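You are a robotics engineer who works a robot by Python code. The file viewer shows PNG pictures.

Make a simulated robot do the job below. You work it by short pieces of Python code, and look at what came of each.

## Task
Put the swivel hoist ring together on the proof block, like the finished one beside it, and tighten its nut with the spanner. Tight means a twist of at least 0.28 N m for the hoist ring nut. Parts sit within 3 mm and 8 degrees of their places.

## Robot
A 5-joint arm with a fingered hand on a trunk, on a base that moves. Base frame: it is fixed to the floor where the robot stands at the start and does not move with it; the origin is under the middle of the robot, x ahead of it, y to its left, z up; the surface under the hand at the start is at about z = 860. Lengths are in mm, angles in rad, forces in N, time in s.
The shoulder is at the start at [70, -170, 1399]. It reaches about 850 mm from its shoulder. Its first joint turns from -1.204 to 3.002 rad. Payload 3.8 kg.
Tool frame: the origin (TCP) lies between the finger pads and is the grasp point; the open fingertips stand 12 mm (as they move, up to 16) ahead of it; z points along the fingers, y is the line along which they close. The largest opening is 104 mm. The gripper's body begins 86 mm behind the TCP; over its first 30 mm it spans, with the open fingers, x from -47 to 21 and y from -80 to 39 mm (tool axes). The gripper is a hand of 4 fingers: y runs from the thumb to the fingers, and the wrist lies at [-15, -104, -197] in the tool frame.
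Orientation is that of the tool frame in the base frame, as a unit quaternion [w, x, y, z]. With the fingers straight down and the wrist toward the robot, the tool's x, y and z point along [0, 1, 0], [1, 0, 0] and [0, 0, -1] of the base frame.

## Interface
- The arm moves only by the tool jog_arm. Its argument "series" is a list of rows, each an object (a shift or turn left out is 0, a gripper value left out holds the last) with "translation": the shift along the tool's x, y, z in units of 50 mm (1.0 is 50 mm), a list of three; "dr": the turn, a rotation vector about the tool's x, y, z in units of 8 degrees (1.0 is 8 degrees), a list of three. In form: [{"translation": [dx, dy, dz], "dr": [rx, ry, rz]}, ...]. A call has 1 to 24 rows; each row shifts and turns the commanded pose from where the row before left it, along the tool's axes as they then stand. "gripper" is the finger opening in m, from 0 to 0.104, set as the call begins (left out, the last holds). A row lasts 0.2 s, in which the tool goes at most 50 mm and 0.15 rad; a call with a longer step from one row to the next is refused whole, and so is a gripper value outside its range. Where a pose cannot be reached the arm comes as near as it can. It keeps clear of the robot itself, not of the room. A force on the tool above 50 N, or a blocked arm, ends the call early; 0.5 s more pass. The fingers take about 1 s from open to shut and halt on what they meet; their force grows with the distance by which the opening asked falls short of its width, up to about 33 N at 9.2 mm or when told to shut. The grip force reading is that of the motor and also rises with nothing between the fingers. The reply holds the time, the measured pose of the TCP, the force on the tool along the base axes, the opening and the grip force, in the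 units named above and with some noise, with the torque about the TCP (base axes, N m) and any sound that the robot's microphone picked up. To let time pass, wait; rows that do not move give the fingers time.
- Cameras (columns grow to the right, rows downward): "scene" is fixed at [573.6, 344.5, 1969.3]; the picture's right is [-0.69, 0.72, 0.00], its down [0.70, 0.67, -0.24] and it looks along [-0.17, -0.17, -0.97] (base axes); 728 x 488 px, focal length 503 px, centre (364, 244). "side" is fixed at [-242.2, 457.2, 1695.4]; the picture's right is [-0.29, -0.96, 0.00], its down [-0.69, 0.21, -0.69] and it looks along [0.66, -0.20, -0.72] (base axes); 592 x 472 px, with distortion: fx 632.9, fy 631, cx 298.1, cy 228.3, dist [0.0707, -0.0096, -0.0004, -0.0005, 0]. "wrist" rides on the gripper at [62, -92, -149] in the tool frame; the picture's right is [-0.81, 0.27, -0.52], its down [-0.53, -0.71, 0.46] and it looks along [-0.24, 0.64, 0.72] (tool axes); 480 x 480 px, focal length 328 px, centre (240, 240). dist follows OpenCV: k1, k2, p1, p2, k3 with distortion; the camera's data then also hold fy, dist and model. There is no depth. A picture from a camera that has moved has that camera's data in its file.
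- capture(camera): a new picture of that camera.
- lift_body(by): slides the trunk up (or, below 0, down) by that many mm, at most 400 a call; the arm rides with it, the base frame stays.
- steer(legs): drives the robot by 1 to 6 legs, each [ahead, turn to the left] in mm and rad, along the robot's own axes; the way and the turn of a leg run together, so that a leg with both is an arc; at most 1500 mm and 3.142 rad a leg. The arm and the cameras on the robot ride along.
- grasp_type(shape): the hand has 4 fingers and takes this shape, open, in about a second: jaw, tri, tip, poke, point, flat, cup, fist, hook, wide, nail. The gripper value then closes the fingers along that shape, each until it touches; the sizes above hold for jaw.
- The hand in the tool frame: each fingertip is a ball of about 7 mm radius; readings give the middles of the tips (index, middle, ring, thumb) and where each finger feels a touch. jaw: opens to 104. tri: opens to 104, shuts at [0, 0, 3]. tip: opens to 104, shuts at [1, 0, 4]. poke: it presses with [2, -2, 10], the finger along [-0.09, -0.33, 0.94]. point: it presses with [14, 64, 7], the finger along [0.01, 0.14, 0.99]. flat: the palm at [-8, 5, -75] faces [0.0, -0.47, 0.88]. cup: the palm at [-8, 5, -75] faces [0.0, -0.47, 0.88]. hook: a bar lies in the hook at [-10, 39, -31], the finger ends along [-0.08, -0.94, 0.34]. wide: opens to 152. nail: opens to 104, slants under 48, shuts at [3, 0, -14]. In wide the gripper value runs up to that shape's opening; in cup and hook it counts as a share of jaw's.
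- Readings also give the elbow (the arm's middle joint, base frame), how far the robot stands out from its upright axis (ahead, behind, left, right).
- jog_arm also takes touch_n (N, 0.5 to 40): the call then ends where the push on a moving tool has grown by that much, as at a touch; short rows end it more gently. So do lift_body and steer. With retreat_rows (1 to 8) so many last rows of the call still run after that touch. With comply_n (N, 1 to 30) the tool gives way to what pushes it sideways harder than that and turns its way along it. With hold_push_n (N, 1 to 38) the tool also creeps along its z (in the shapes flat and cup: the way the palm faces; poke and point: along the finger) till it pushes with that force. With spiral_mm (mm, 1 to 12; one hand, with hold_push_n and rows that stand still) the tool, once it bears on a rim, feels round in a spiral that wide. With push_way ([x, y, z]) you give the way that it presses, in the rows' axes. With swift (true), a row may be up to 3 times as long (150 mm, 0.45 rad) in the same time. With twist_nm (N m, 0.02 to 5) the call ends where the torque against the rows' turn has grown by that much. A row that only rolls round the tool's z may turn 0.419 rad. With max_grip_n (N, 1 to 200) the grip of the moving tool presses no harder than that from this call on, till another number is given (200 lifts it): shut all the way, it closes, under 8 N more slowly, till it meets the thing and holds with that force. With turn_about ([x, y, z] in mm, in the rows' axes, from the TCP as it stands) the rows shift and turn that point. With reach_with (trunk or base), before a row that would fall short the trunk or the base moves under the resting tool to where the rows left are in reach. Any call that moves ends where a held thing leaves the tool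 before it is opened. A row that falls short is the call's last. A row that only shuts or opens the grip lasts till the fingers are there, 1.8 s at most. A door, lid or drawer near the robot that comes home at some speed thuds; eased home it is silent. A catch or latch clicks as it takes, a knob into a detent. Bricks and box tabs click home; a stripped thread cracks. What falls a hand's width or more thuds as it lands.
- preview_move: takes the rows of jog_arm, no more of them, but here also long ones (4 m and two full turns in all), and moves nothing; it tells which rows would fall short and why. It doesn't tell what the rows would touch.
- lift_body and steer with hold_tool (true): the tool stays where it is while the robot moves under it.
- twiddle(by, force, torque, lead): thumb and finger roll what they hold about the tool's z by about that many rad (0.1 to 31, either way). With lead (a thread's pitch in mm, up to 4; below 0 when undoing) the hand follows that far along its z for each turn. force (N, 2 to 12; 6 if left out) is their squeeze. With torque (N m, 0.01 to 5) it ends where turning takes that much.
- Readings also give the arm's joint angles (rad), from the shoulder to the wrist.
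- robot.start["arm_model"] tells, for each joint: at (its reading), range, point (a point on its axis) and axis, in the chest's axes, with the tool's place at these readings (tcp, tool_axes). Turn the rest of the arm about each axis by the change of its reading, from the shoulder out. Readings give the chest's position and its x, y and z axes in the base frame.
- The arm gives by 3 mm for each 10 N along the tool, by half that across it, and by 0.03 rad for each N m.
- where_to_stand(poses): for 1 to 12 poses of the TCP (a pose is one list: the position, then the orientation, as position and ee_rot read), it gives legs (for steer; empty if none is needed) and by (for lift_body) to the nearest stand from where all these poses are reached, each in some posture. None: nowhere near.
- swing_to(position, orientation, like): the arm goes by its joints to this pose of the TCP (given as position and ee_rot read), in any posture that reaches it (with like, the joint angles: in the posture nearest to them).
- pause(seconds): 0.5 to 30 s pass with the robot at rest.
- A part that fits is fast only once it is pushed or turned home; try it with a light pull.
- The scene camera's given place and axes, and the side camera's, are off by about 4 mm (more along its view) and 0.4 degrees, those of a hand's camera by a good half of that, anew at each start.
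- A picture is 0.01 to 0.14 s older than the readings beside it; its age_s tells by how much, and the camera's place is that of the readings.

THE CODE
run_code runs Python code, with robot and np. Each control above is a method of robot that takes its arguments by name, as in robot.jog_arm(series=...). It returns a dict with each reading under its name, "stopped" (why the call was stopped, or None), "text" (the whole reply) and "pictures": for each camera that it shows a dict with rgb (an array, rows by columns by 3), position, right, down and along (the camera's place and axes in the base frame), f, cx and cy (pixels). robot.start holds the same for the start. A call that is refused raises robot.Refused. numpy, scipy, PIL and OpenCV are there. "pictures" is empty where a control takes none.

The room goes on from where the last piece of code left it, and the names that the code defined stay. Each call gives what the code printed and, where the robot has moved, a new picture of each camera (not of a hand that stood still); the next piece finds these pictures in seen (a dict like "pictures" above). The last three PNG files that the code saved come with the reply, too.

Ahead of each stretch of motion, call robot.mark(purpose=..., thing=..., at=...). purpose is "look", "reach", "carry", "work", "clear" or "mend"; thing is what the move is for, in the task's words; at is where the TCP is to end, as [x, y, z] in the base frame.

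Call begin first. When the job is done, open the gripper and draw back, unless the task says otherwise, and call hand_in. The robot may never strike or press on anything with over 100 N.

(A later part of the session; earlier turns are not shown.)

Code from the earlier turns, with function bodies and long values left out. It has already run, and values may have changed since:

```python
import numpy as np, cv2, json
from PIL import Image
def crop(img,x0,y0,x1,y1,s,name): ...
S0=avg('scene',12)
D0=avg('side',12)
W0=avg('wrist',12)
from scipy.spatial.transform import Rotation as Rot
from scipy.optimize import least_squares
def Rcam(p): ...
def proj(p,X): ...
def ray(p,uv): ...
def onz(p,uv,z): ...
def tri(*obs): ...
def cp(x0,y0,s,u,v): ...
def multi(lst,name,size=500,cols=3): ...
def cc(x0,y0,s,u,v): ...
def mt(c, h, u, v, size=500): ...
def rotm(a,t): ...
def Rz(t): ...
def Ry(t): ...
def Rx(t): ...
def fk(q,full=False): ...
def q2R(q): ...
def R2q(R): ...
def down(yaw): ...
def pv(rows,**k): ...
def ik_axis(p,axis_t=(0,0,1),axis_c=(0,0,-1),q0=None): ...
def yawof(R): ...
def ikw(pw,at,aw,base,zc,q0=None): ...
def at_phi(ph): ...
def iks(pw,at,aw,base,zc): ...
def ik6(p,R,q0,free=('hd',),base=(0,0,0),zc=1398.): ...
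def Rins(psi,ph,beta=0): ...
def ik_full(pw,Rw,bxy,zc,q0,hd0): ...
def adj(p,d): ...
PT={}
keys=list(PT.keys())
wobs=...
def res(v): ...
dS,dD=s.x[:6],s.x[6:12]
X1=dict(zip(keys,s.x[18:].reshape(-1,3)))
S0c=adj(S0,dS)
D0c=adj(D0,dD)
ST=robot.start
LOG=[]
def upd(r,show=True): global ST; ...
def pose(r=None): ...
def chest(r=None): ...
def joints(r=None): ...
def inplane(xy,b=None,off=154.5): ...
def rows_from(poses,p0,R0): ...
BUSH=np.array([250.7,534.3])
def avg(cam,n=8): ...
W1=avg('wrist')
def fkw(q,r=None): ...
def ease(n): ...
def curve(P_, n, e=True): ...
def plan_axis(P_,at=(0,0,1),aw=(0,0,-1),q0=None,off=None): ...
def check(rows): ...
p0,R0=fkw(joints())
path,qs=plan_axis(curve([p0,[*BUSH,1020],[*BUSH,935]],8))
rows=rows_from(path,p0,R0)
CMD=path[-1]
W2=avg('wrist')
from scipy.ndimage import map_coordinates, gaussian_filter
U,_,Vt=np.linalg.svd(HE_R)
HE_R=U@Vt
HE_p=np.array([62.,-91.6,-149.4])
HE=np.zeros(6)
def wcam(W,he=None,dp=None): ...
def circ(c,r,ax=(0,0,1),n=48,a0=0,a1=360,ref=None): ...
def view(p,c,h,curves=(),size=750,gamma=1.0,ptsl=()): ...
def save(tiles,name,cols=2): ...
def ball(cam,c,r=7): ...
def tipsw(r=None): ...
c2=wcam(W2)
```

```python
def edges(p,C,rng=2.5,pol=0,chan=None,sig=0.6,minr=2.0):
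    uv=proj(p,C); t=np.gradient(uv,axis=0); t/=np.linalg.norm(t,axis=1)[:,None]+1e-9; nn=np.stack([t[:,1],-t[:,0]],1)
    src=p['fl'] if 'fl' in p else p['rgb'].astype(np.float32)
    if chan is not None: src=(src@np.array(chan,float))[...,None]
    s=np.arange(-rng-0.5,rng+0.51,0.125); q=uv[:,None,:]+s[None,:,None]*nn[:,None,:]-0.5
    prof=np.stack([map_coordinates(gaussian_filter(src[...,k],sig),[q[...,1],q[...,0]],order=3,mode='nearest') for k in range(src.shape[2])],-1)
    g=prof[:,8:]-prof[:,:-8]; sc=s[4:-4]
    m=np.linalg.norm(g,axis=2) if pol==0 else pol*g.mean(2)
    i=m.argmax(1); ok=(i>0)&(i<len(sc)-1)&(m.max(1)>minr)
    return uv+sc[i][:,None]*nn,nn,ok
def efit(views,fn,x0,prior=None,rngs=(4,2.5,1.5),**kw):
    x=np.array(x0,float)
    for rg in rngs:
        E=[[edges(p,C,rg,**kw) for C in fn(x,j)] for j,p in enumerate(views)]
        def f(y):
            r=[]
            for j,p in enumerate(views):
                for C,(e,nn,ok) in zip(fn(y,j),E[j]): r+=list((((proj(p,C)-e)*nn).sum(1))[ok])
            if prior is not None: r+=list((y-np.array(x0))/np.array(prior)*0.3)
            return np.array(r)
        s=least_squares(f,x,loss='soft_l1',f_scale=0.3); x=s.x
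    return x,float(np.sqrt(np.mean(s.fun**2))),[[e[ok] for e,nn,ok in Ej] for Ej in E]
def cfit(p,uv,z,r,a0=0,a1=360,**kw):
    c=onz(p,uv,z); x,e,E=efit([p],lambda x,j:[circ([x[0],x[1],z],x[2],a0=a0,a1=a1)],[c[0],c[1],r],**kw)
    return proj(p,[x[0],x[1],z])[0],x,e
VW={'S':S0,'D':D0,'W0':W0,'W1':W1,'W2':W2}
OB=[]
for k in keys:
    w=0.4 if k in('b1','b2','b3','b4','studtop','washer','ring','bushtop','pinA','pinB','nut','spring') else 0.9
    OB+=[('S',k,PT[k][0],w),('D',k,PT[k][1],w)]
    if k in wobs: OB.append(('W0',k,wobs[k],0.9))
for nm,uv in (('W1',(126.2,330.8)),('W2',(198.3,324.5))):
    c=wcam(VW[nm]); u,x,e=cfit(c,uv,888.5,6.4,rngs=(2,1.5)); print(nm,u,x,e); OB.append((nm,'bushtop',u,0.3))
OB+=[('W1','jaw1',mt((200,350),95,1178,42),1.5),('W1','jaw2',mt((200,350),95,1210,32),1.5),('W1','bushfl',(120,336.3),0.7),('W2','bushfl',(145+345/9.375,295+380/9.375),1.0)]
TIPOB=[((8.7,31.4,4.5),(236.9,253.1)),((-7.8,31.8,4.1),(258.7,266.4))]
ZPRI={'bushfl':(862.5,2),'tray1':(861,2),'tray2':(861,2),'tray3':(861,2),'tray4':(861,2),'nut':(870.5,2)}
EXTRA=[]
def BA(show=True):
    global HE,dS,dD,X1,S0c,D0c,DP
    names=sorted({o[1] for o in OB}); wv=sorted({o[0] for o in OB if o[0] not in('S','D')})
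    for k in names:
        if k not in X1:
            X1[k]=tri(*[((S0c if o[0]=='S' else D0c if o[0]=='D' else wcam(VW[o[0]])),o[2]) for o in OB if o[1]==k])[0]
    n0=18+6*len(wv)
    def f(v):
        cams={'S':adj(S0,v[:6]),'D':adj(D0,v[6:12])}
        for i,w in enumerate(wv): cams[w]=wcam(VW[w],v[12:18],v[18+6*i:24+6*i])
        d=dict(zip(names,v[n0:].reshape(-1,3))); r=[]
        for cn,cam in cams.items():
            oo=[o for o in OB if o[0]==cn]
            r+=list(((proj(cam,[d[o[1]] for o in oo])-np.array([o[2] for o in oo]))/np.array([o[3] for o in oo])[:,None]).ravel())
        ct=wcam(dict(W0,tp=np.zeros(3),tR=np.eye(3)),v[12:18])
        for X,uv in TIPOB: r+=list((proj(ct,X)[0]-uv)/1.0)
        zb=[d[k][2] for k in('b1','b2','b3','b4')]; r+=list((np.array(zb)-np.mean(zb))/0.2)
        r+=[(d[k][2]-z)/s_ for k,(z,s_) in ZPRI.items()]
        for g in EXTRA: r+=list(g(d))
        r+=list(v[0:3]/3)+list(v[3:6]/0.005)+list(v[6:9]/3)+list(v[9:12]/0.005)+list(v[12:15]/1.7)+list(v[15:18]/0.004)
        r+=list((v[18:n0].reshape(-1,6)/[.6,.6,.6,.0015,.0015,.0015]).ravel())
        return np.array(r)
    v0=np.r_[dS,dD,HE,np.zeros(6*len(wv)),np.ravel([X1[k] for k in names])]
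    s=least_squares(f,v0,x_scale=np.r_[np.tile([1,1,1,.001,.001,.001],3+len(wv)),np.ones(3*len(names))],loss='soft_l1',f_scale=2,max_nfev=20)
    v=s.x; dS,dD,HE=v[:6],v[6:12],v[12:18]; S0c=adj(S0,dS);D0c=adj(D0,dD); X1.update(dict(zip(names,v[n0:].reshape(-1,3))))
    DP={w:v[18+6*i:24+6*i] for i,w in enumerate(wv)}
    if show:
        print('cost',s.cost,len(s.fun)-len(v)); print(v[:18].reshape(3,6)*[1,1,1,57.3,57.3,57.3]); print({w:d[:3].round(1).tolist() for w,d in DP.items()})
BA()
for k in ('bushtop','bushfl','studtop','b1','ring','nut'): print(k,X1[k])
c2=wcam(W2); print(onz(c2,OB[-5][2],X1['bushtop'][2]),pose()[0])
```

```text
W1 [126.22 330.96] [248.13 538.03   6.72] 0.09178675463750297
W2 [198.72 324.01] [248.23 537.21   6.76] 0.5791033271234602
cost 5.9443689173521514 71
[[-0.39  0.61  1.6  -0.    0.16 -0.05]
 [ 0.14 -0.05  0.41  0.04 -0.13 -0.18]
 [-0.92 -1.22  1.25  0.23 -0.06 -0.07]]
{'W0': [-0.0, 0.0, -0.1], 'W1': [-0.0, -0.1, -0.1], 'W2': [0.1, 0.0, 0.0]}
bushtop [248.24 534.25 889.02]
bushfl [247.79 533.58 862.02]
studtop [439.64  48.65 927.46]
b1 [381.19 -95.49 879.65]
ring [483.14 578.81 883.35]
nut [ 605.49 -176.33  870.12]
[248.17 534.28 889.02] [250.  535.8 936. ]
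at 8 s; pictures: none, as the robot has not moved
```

```python
def short(r):
    t=r['text'].split('\n'); keep=[l for l in t if not l.startswith(('elbow','stands out','trunk travel','chest','robot x','joints allow','shape','ee_rot'))]
    print(' | '.join(keep))
def upd(r,show=True):
    global ST
    ST=r; LOG.append({k:v for k,v in r.items() if k!='pictures'})
    if show: short(r)
    return r
def jog(path,pre=True,**kw):
    global CMD
    rows=rows_from(path,*CMD)
    if pre and not check(rows): raise Exception('not in reach')
    r=upd(robot.jog_arm(series=rows,**kw)); CMD=path[-1]
    if r['stopped']: CMD=fkw(joints()); print('STOPPED',r['stopped'])
    print('   cmd',CMD[0],'fk',fkw(joints())[0],'yaw %.1f'%np.degrees(yawof(pose()[1])))
    return r
def still(n=1,**kw):
    return upd(robot.jog_arm(series=[{'translation':[0,0,0]}]*n,**kw))
tgt=np.array([248.2,533.2,881.5])
path,qs=plan_axis(curve([CMD[0],[*tgt[:2],915],tgt],4))
jog(path)
W3=avg('wrist'); c3=wcam(W3)
print(cfit(c3,proj(c3,X1['bushtop'])[0],X1['bushtop'][2],6.7,rngs=(3,1.5)))
save([view(c3,(230,305),60,[circ(X1['bushtop'],12.5),circ(X1['bushtop'],6.7)],gamma=0.6)],'a.png')
```

```text
clock: 8.7 | position: [247.8, 533.5, 881.3] | force: [-0.6, 0.0, 0.2] | ft_torque: [0.0, 0.02, -0.01] | grip_width: 49.7 | gripper_force: 0.1 | fingertips: [[8.7, 31.4, 4.5], [-7.8, 31.8, 4.1], [-25.0, -7.3, -54.9], [-0.5, -32.9, 3.6]] | joint angles: [0.258, -0.03, 0.0, 1.422, 0.0, -1.038, -0.044]
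   cmd [248.2 533.2 881.5] fk [248.06 534.25 881.58] yaw 81.1
(array([244.4 , 296.65]), array([247.45, 532.65,   6.43]), 0.618348468833093)
at 9 s; pictures: scene, wrist, side, a.png
```

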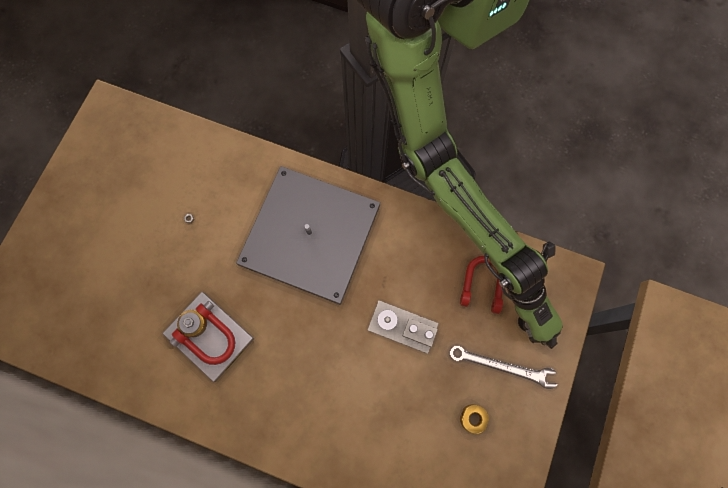

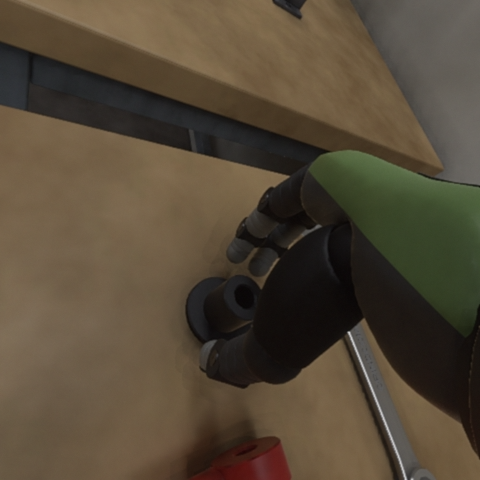

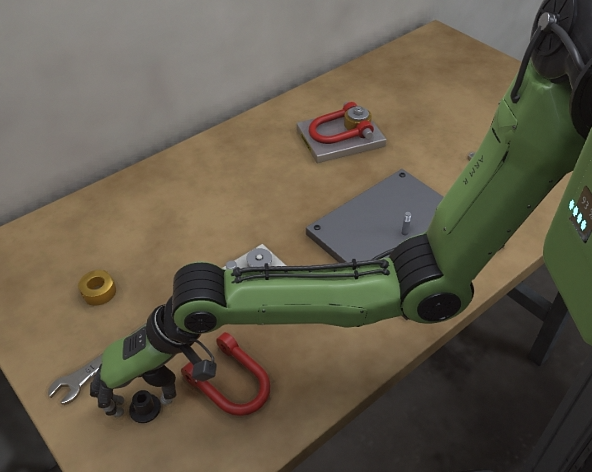

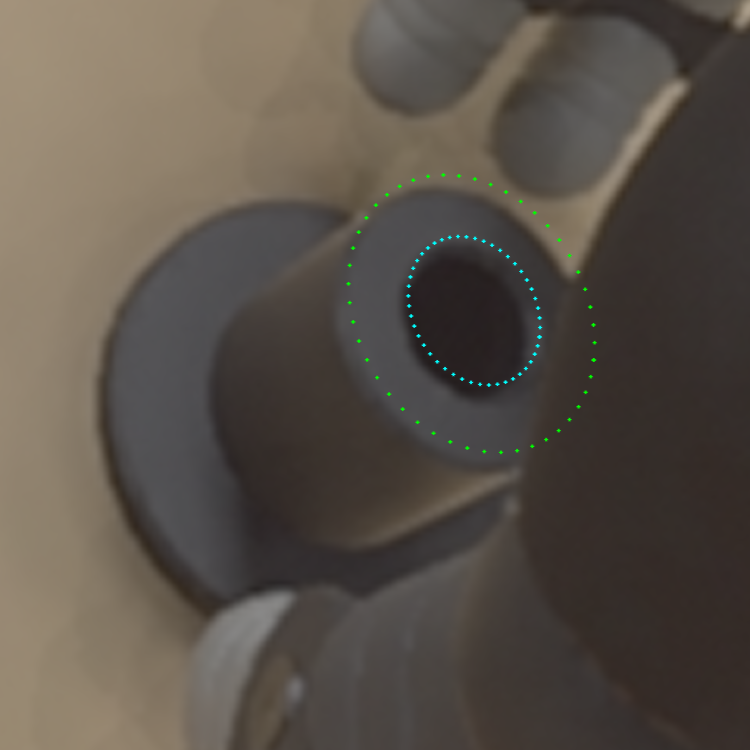

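```python
OB.append(('W3','bushtop',(244.4,296.65),0.5)); VW['W3']=W3
still(1,gripper=0.0,max_grip_n=16)
W4=avg('wrist'); c4=wcam(W4)
save([view(c4,(230,305),60,[circ(X1['bushtop'],12.5),circ(X1['bushtop'],6.7)],gamma=0.6)],'a.png')
```

```text
clock: 10.6 | position: [247.7, 533.3, 881.6] | force: [0.6, 0.2, -0.2] | mean force: [0.06, -0.03, -0.07] | ft_torque: [0.01, 0.01, -0.04] | grip_width: 19.8 | gripper_force: 10.3 | fingertips: [[8.4, 13.9, 4.7], [-8.5, 14.7, 3.4], [-24.7, -7.8, -57.9], [0.6, -19.0, 3.4]] | touch: [[5.7, 9.1, 4.2], [-7.1, 11.1, 3.2], -, [0.2, -12.9, 3.4]] | joint angles: [0.257, -0.03, 0.0, 1.424, 0.0, -1.038, -0.045]
at 11 s; pictures: scene, wrist, side, a.png
```

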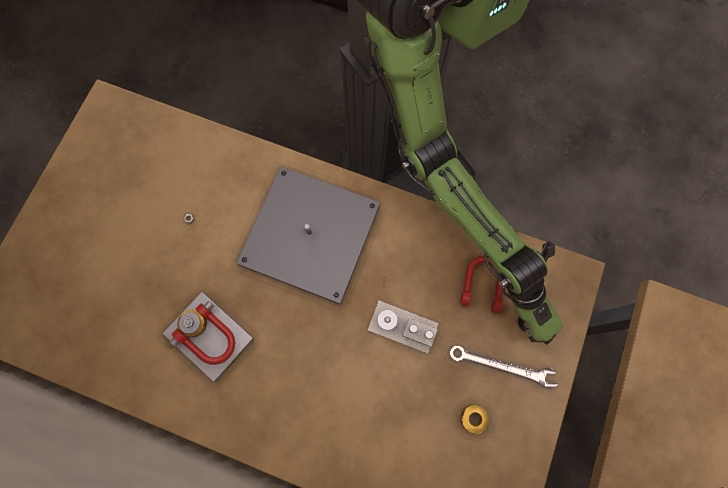

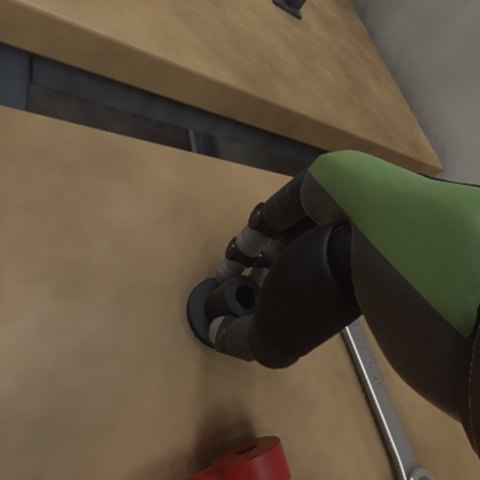

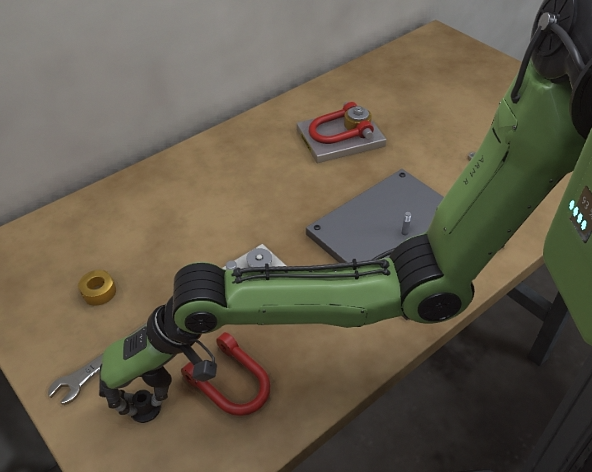

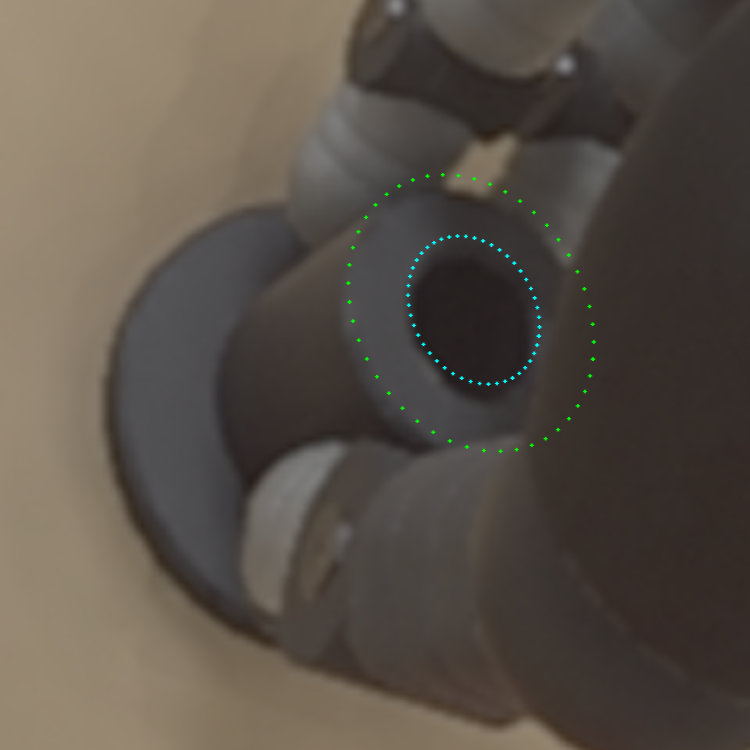

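```python
def cworld(x,y,z):
    c,h=chest(); return np.r_[c[:2]+(Rz(h)@[x,y,0])[:2],z]
def ride(fn,**kw):
    global CMD
    c0,h0=chest(); pc=Rz(h0).T@(CMD[0]-c0); Rc=Rz(h0).T@CMD[1]
    r=upd(fn(**kw)); c1,h1=chest(); CMD=(Rz(h1)@pc+c1,Rz(h1)@Rc)
    if r['stopped'] or kw.get('hold_tool'): CMD=fkw(joints()); print('STOPPED',r['stopped'])
    print('   chest',c1,'heading %.2f'%np.degrees(h1),'cmd',CMD[0],'fk',fkw(joints())[0])
    return r
def turn_to(h,ahead=0.): return ride(robot.steer,legs=[[float(ahead),float(h-chest()[1])]])
STUD=X1['studtop'][:2].copy()
hS,xS=inplane(STUD)
robot.mark(purpose='carry',thing='bush of the hoist ring',at=[*STUD.tolist(),902])
p=CMD[0]; e=cworld(xS,-154.5,972)
path,qs=plan_axis(curve([p,p+[0,0,70],[*p[:2],972],e],8)); print(np.degrees(qs[-1]))
jog(path)
turn_to(hS-0.008)
W5=avg('wrist'); c5=wcam(W5)
save([view(c5,(210,330),70,[circ(X1['studtop'],6),circ(X1['studbase'],6)],gamma=0.6,size=900)],'a.png')
```

```text
[ -8.8    0.01 127.74 -81.95   0.02]
clock: 12.8 | position: [234.3, 390.9, 970.7] | force: [0.0, 0.5, 0.5] | ft_torque: [-0.02, -0.04, 0.03] | grip_width: 0.2 | gripper_force: 0.1 | fingertips: [[8.5, 6.6, 4.1], [-7.5, 6.4, 3.5], [-24.8, -7.4, -55.0], [-0.3, -8.5, 3.4]] | joint angles: [-0.113, -0.007, 0.0, 2.187, 0.0, -1.424, -0.01] | stopped in row 8: the held thing left the tool; the commanded pose is now the measured one
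STOPPED stopped in row 8: the held thing left the tool; the commanded pose is now the measured one
   cmd [233.25 392.47 972.43] fk [233.25 392.47 972.43] yaw 79.1
clock: 15.7 | position: [452.8, 49.6, 971.4] | force: [0.0, -0.1, -0.4] | ft_torque: [0.01, -0.02, 0.03] | grip_width: 0.2 | gripper_force: 16.3 | fingertips: [[7.9, 2.7, 3.8], [-9.4, 3.1, 3.4], [-25.3, -5.1, -66.3], [0.2, -2.4, 2.3]] | joint angles: [-0.113, -0.005, 0.0, 2.187, 0.0, -1.422, -0.009]
   chest [   0.5   -0.9 1399.4] heading 25.84 cmd [452.83  49.16 972.73] fk [453.51  48.68 972.92]
at 16 s; pictures: scene, wrist, side, a.png
```

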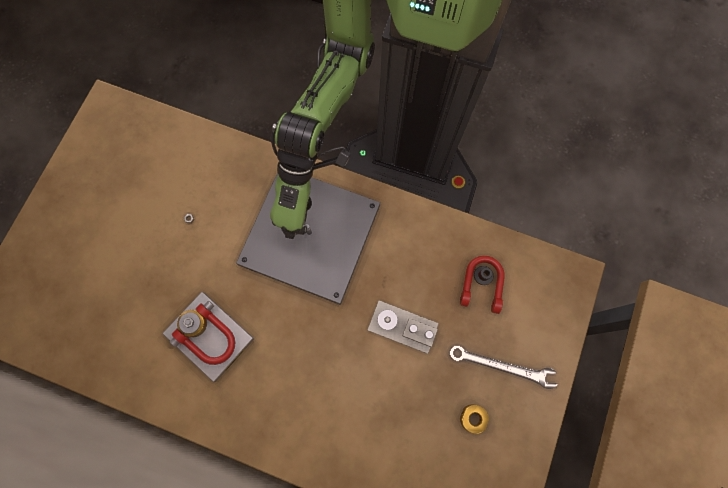

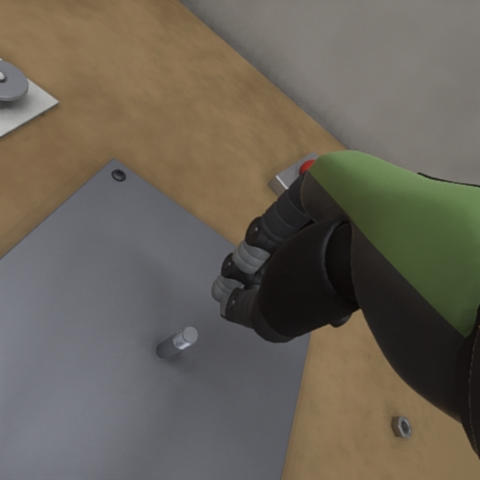

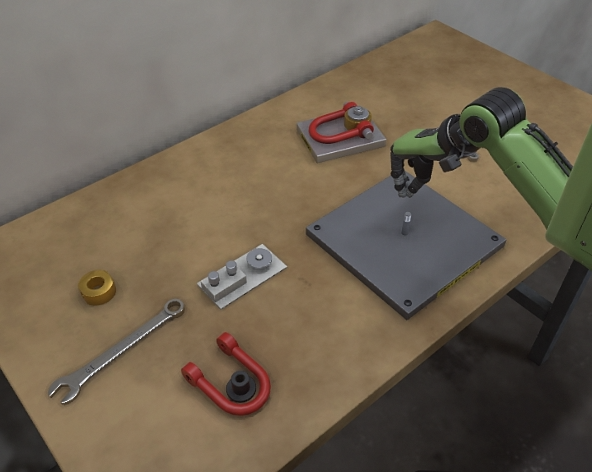

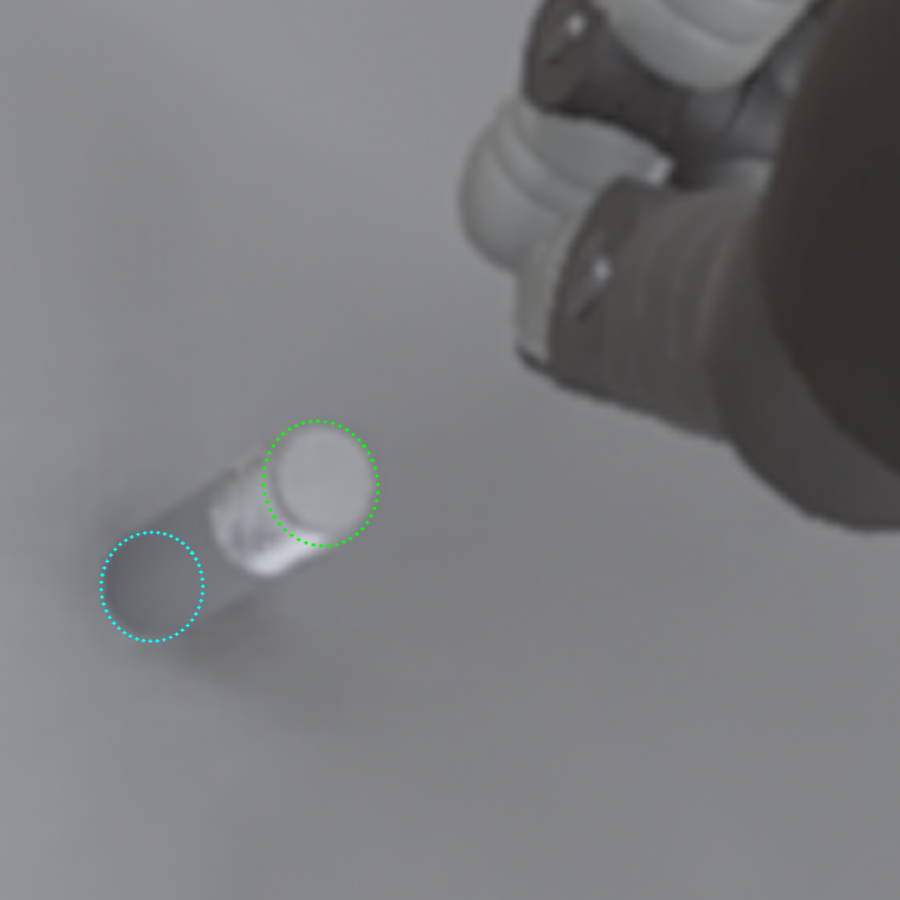

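```python
class Halt(Exception): pass
def jog(path,pre=True,ok_stop=False,**kw):
    global CMD
    rows=rows_from(path,*CMD)
    if pre and not check(rows): raise Halt('not in reach')
    r=upd(robot.jog_arm(series=rows,**kw)); CMD=path[-1]
    if r['stopped']: CMD=fkw(joints())
    print('   cmd',CMD[0],'fk',fkw(joints())[0],'yaw %.1f'%np.degrees(yawof(pose()[1])))
    if r['stopped'] and not ok_stop: raise Halt(r['stopped'])
    return r
def ride(fn,ok_stop=False,**kw):
    global CMD
    c0,h0=chest(); pc=Rz(h0).T@(CMD[0]-c0); Rc=Rz(h0).T@CMD[1]
    r=upd(fn(**kw)); c1,h1=chest(); CMD=(Rz(h1)@pc+c1,Rz(h1)@Rc)
    if r['stopped'] or kw.get('hold_tool'): CMD=fkw(joints())
    print('   chest',c1,'heading %.2f'%np.degrees(h1),'cmd',CMD[0],'fk',fkw(joints())[0])
    if r['stopped'] and not ok_stop: raise Halt(r['stopped'])
    return r
S1=avg('scene',12); D1=avg('side',12)
save([view(S0,(483,283),36),view(S1,(483,283),36),view(D0,(228,375),50),view(D1,(228,375),50)],'a.png')
save([view(c5,(119,175),20,[circ(X1['b3'],5)]),view(c5,(402,427),20,[circ(X1['nut'],6)]),view(c5,(178,342),30,[circ(X1['studtop'],5),circ(X1['studbase'],6)]),view(c5,(25,90),40,[circ(X1['washer'],6.5),[X1['tray2']]])],'b.png')
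save([view(wcam(W4),(270,270),110,gamma=0.5,size=1000)],'c.png')
```

```text
at 16 s; pictures: a.png, b.png, c.png
```

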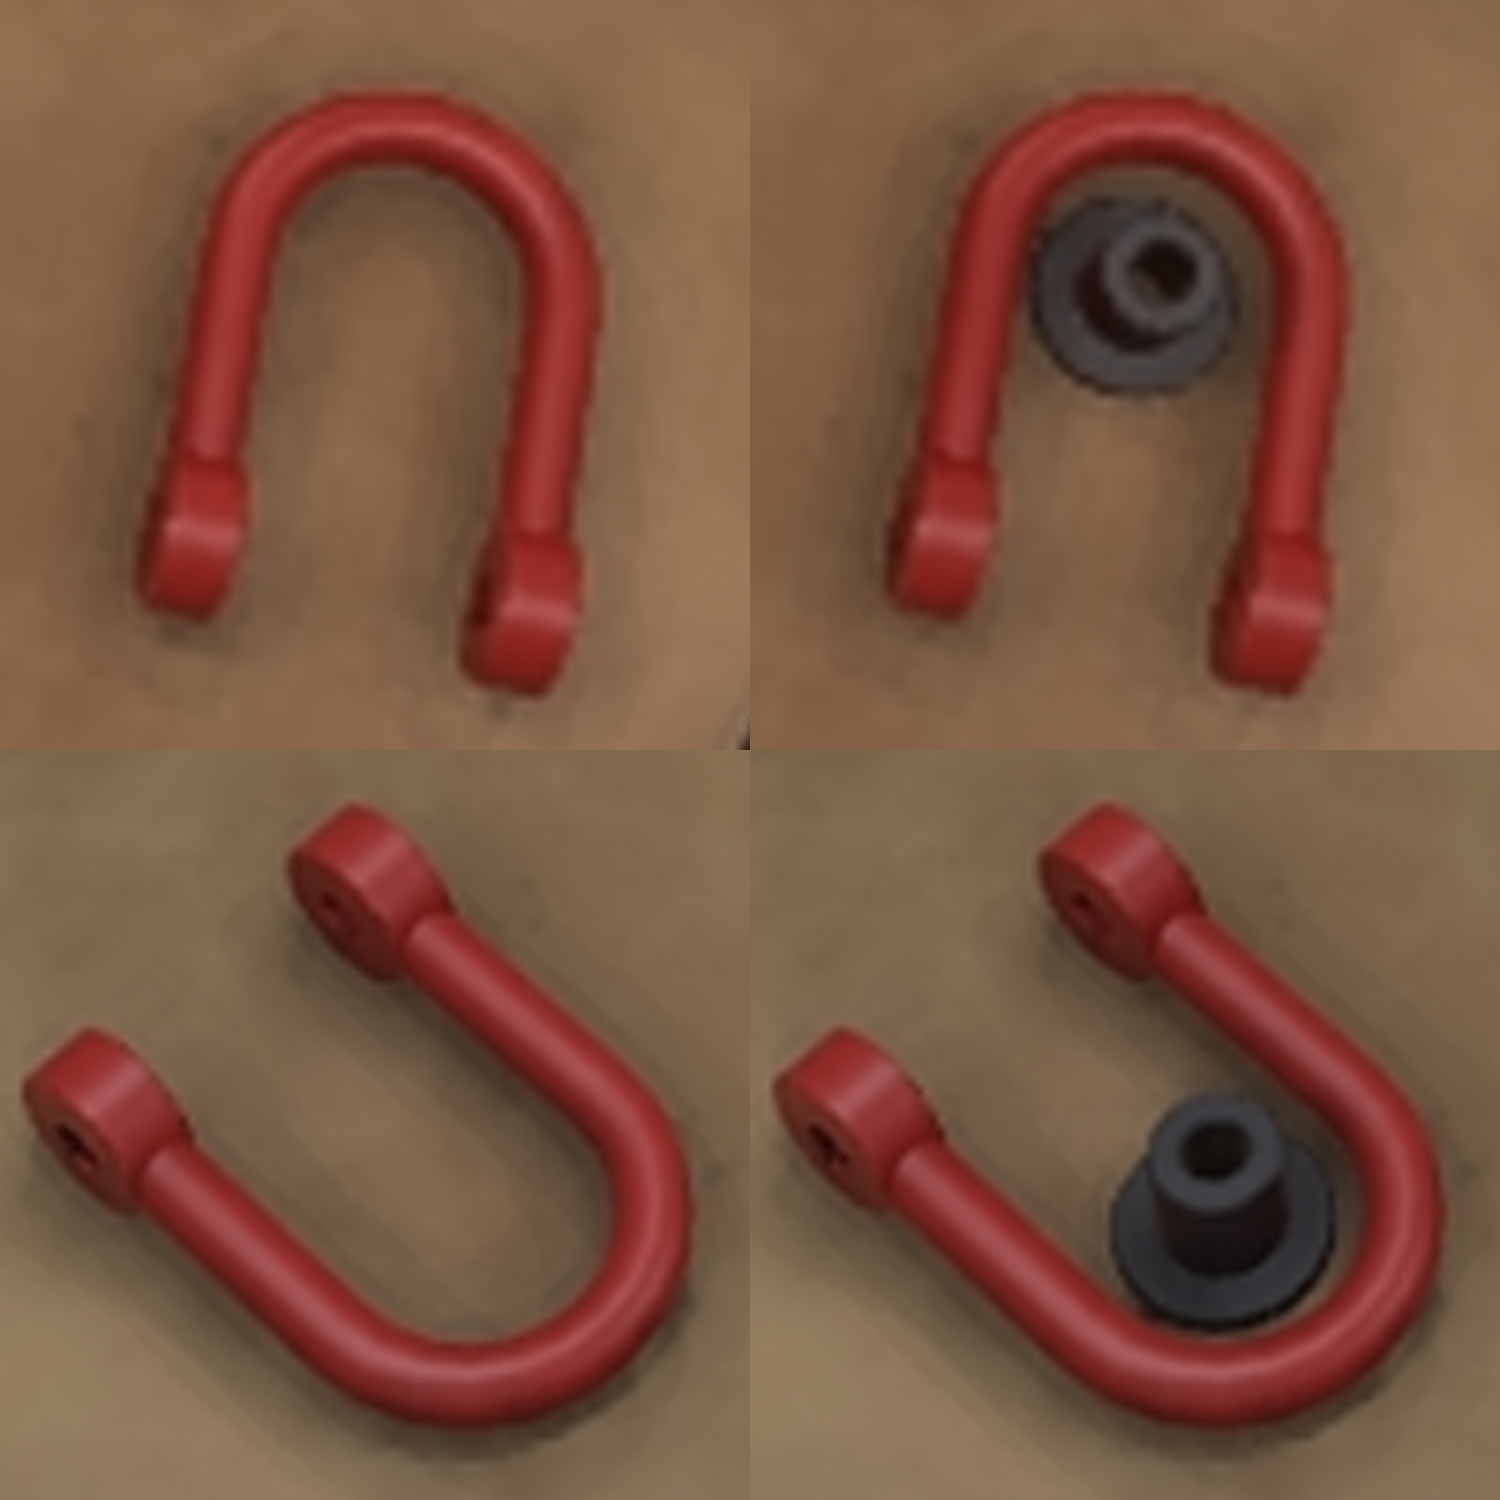

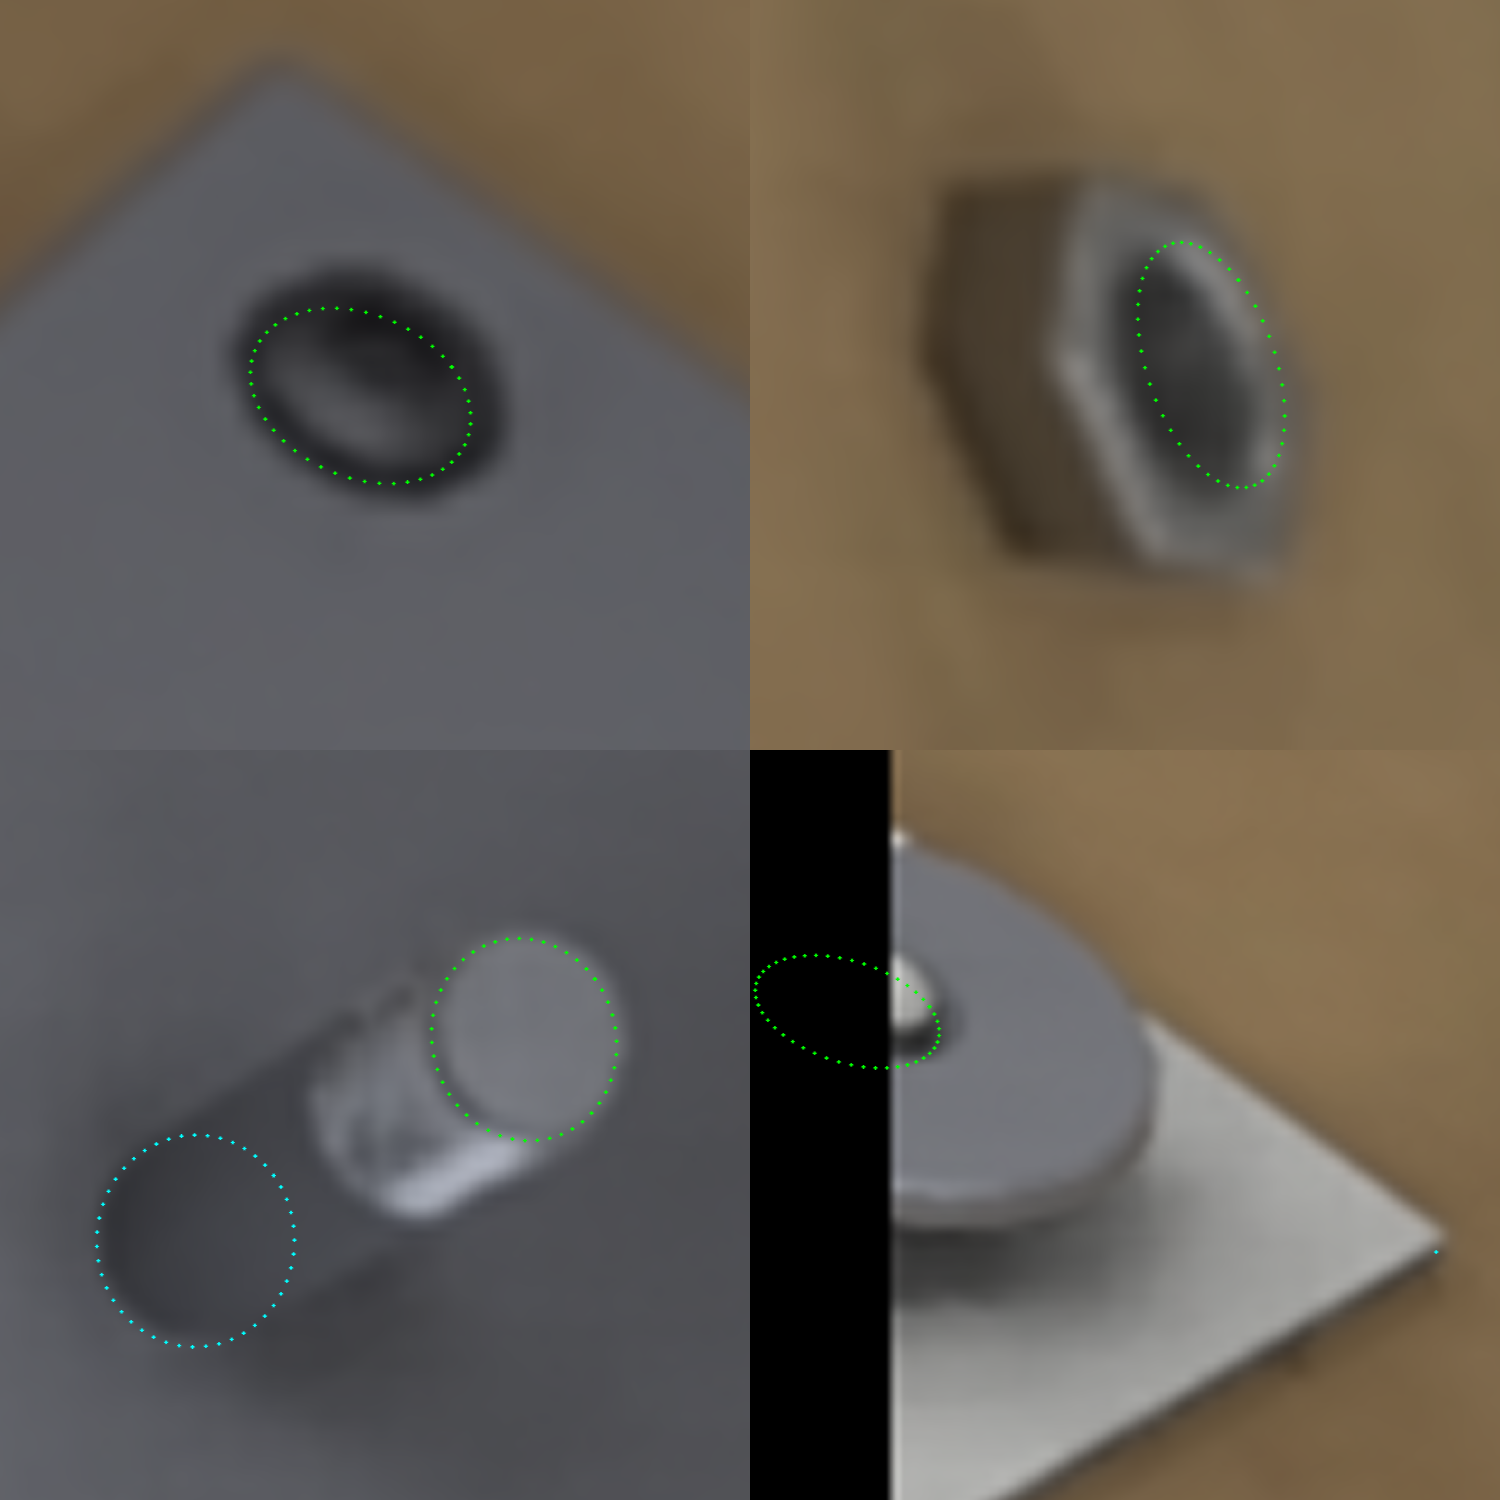

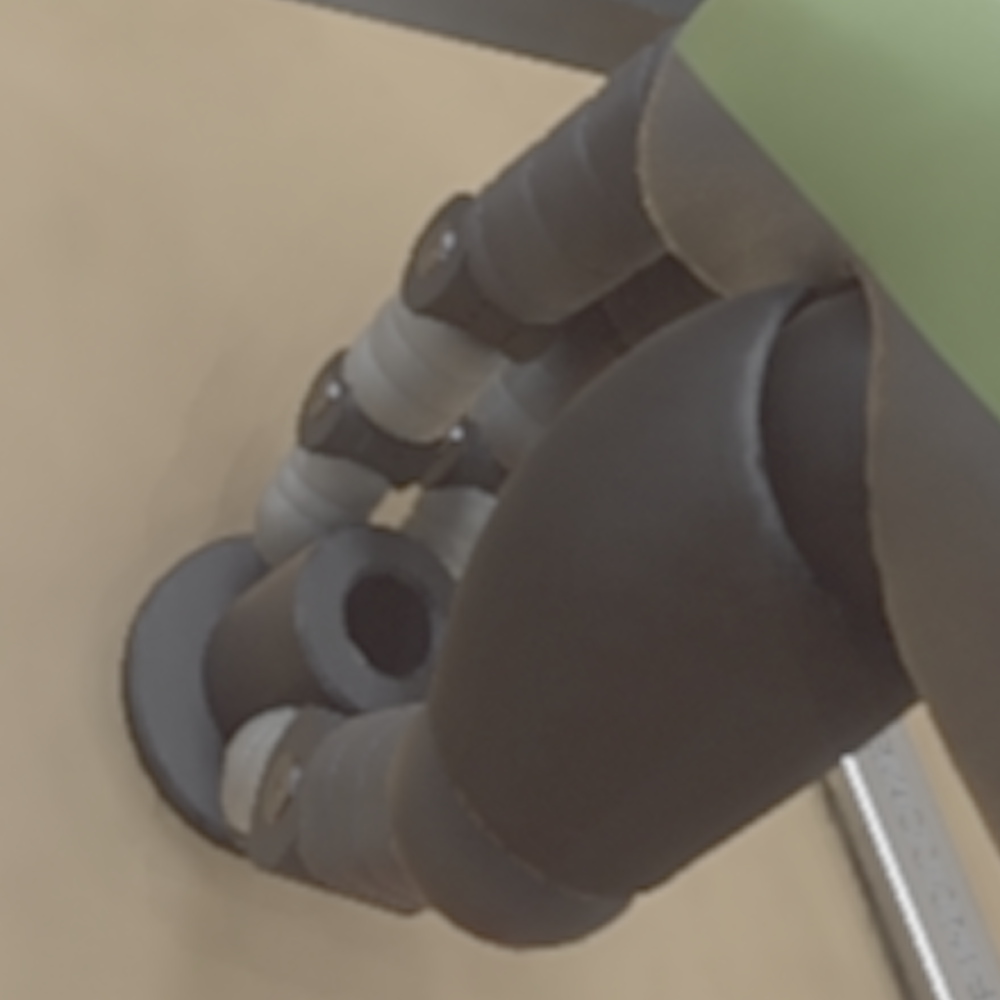

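```python
VW['W5']=W5
OB+=[('W5','studtop',mt((178,342),30,532,1030,750),0.4),('W5','studbase',mt((178,342),30,198,1236,750),0.8),('W5','b3',mt((119,175),20,366,385,750),0.5),('W5','c3',mt((119,175),20,283,62,750),1.0),
     ('W5','nut',mt((402,427),20,1188,372,750),0.6),('W5','tray2',mt((25,90),40,1447,1235,750),0.8)]
EXTRA.append(lambda d:(d['studtop'][:2]-d['studbase'][:2])/0.1)
EXTRA.append(lambda d:[(d['studbase'][2]-d['b1'][2])/0.5])
OB+=[('S','bush2',mt((483,283),36,1166,272,750),0.4),('D','bush2',mt((228,375),50,1216,1150,750),0.4)]
BA()
for k in ('bushtop','bushfl','bush2','studtop','studbase','b1','ring','nut','washer','pinA','pinB','eye1','eye2'): print(k,X1[k])
# bail model: x=[cx,cy,yaw(eye axis),half spacing a,leg length L,bar r,eye R,eye half thickness]
def bail_frame(c,yaw,pitch):
    e=np.array([np.cos(yaw),np.sin(yaw),0]); b=np.array([-e[1],e[0],0])   # b: from the eyes toward the bow
    b=b*np.cos(pitch)-np.array([0,0,1])*np.sin(pitch); return np.array(c,float),e,b
def tube_sil(cam,Pc,r):
    T=np.gradient(Pc,axis=0); V=Pc-cam['position']; N=np.cross(T,V); N/=np.linalg.norm(N,axis=1)[:,None]; return [Pc+r*N,Pc-r*N]
def bail_curves(cam,c,yaw,G,pitch=None,full=False):
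    a,L,rb,Re,th=G[:5]
    pitch=np.arcsin((Re-rb)/(L+a)) if pitch is None else pitch
    c,e,b=bail_frame(c,yaw,pitch)
    t=np.linspace(0,np.pi,30)[:,None]; s=np.linspace(Re+4,L,10,endpoint=False)[:,None]
    Pc=np.vstack([c+a*e+s*b,c+L*b+a*(np.cos(t)*e+np.sin(t)*b),c-a*e+s[::-1]*b])
    out=tube_sil(cam,Pc,rb)
    for sg in(1,-1):
        for f in(1,-1):
            cc_=c+(sg*a+f*th)*e; V=cam['position']-cc_; Vp=V-e*(V@e)
            if full or f*(V@e)>0: out.append(circ(cc_,Re,e,n=24,a0=50,a1=310,ref=b))
            else:
                C=circ(cc_,Re,e,n=14,a0=-80,a1=80,ref=Vp); out.append(C)
    return out
S0c['fl']=S0['fl'];D0c['fl']=D0['fl']
vs=[S0c,D0c]
fn=lambda x,j: bail_curves(vs[j],[x[0],x[1],x[8]+x[6]],x[2],x[3:8])
x,e,E=efit(vs,fn,[291,431.5,np.radians(121),35,62,7,16,8,860],rngs=(2,1.5,1,1),chan=(1,-1,0),prior=[5,5,.1,5,5,2,3,2,1]); print(x,np.degrees(x[2]),e); BAIL0=x
save([view(S0c,(483,283),36,fn(x,0)),view(D0c,(228,375),50,fn(x,1))],'a.png')
```

```text
cost 9.296449041868792 89
[[-0.35  0.59  0.98 -0.02  0.15 -0.07]
 [ 0.39 -0.1   0.22  0.04 -0.12 -0.19]
 [-0.72 -1.39  0.96  0.28 -0.18 -0.15]]
{'W0': [0.1, 0.0, -0.0], 'W1': [-0.1, -0.1, -0.1], 'W2': [-0.0, -0.3, -0.2], 'W3': [0.2, 0.5, 0.4], 'W5': [-0.2, -0.1, -0.2]}
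bushtop [248.58 534.07 888.03]
bushfl [247.97 533.18 861.71]
bush2 [236.87 396.39 889.55]
studtop [439.83  48.4  927.46]
studbase [439.83  48.4  879.46]
b1 [381.21 -95.65 879.5 ]
ring [483.31 578.55 882.97]
nut [ 605.46 -176.71  869.53]
washer [460.14 309.55 879.23]
pinA [438.57 361.6  904.09]
pinB [424.73 393.87 904.43]
eye1 [309.17 401.28 876.1 ]
eye2 [273.22 461.25 876.68]
[290.38 429.68   2.11  35.03  64.68   7.34  15.16   8.25 860.12] 120.66622136920319 0.19219167924032748
at 16 s; pictures: a.png
```

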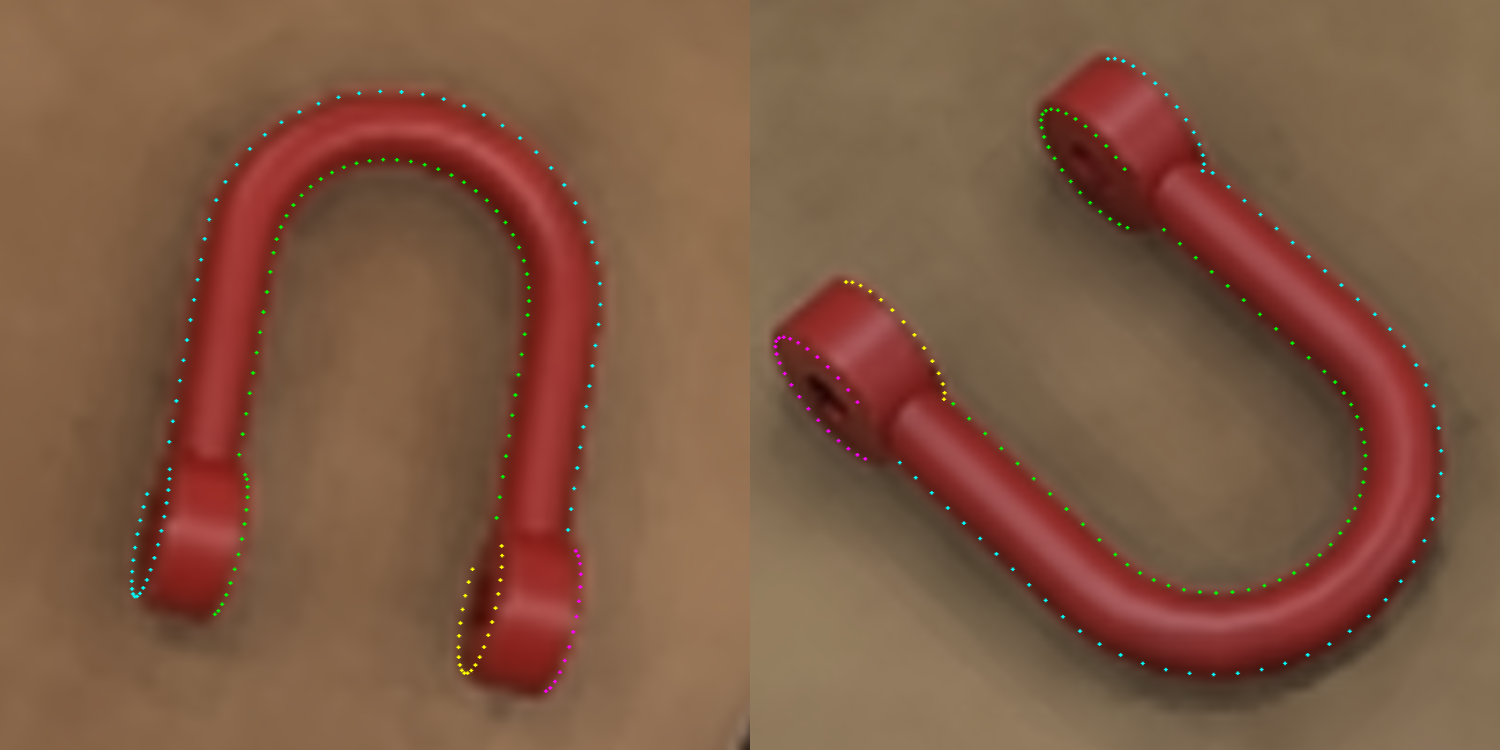

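```python
BUSH=X1['bush2'][:2].copy()
robot.mark(purpose='mend',thing='bush of the hoist ring',at=[*BUSH.tolist(),880])
h,x=inplane(BUSH); turn_to(h+0.005)
path,qs=plan_axis(curve([CMD[0],[*BUSH,955],[*BUSH,912]],5))
jog(path,gripper=0.033)
W6=avg('wrist'); c6=wcam(W6)
u,x,e=cfit(c6,proj(c6,[*BUSH,888])[0],888,6.5,rngs=(3,1.5)); print(u,x,e)
save([view(c6,(215,315),70,[circ([*BUSH,888],12.5),circ([*BUSH,888],6.5)]+bail_curves(c6,[*BAIL0[:2],875.2],BAIL0[2],BAIL0[3:8]),gamma=0.6,size=900)],'a.png')
```

```text
clock: 18.4 | position: [227.8, 394.3, 971.9] | force: [-0.2, 0.5, -0.7] | ft_torque: [0.01, -0.01, -0.01] | grip_width: 0.2 | gripper_force: 15.8 | fingertips: [[7.9, 2.7, 3.8], [-9.4, 3.1, 3.4], [-25.3, -5.1, -66.3], [0.2, -2.4, 2.3]] | joint angles: [-0.113, -0.005, 0.0, 2.185, 0.0, -1.422, -0.01]
   chest [   0.4   -0.9 1399.4] heading 79.58 cmd [227.6  393.42 972.73] fk [228.39 393.5  972.17]
clock: 19.8 | position: [237.8, 396.4, 909.8] | force: [0.1, 0.3, 0.1] | ft_torque: [0.01, 0.01, 0.01] | grip_width: 31.7 | gripper_force: 0.1 | fingertips: [[8.9, 24.0, 4.0], [-8.8, 24.0, 3.0], [-25.4, -6.6, -56.1], [-0.7, -24.7, 2.4]] | joint angles: [-0.155, 0.019, 0.0, 2.004, 0.0, -1.197, 0.026]
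   cmd [236.87 396.39 912.  ] fk [237.88 395.92 912.24] yaw 78.6
[218.62 309.83] [237.27 397.31   6.61] 0.5302367549784334
at 20 s; pictures: scene, wrist, side, a.png
```

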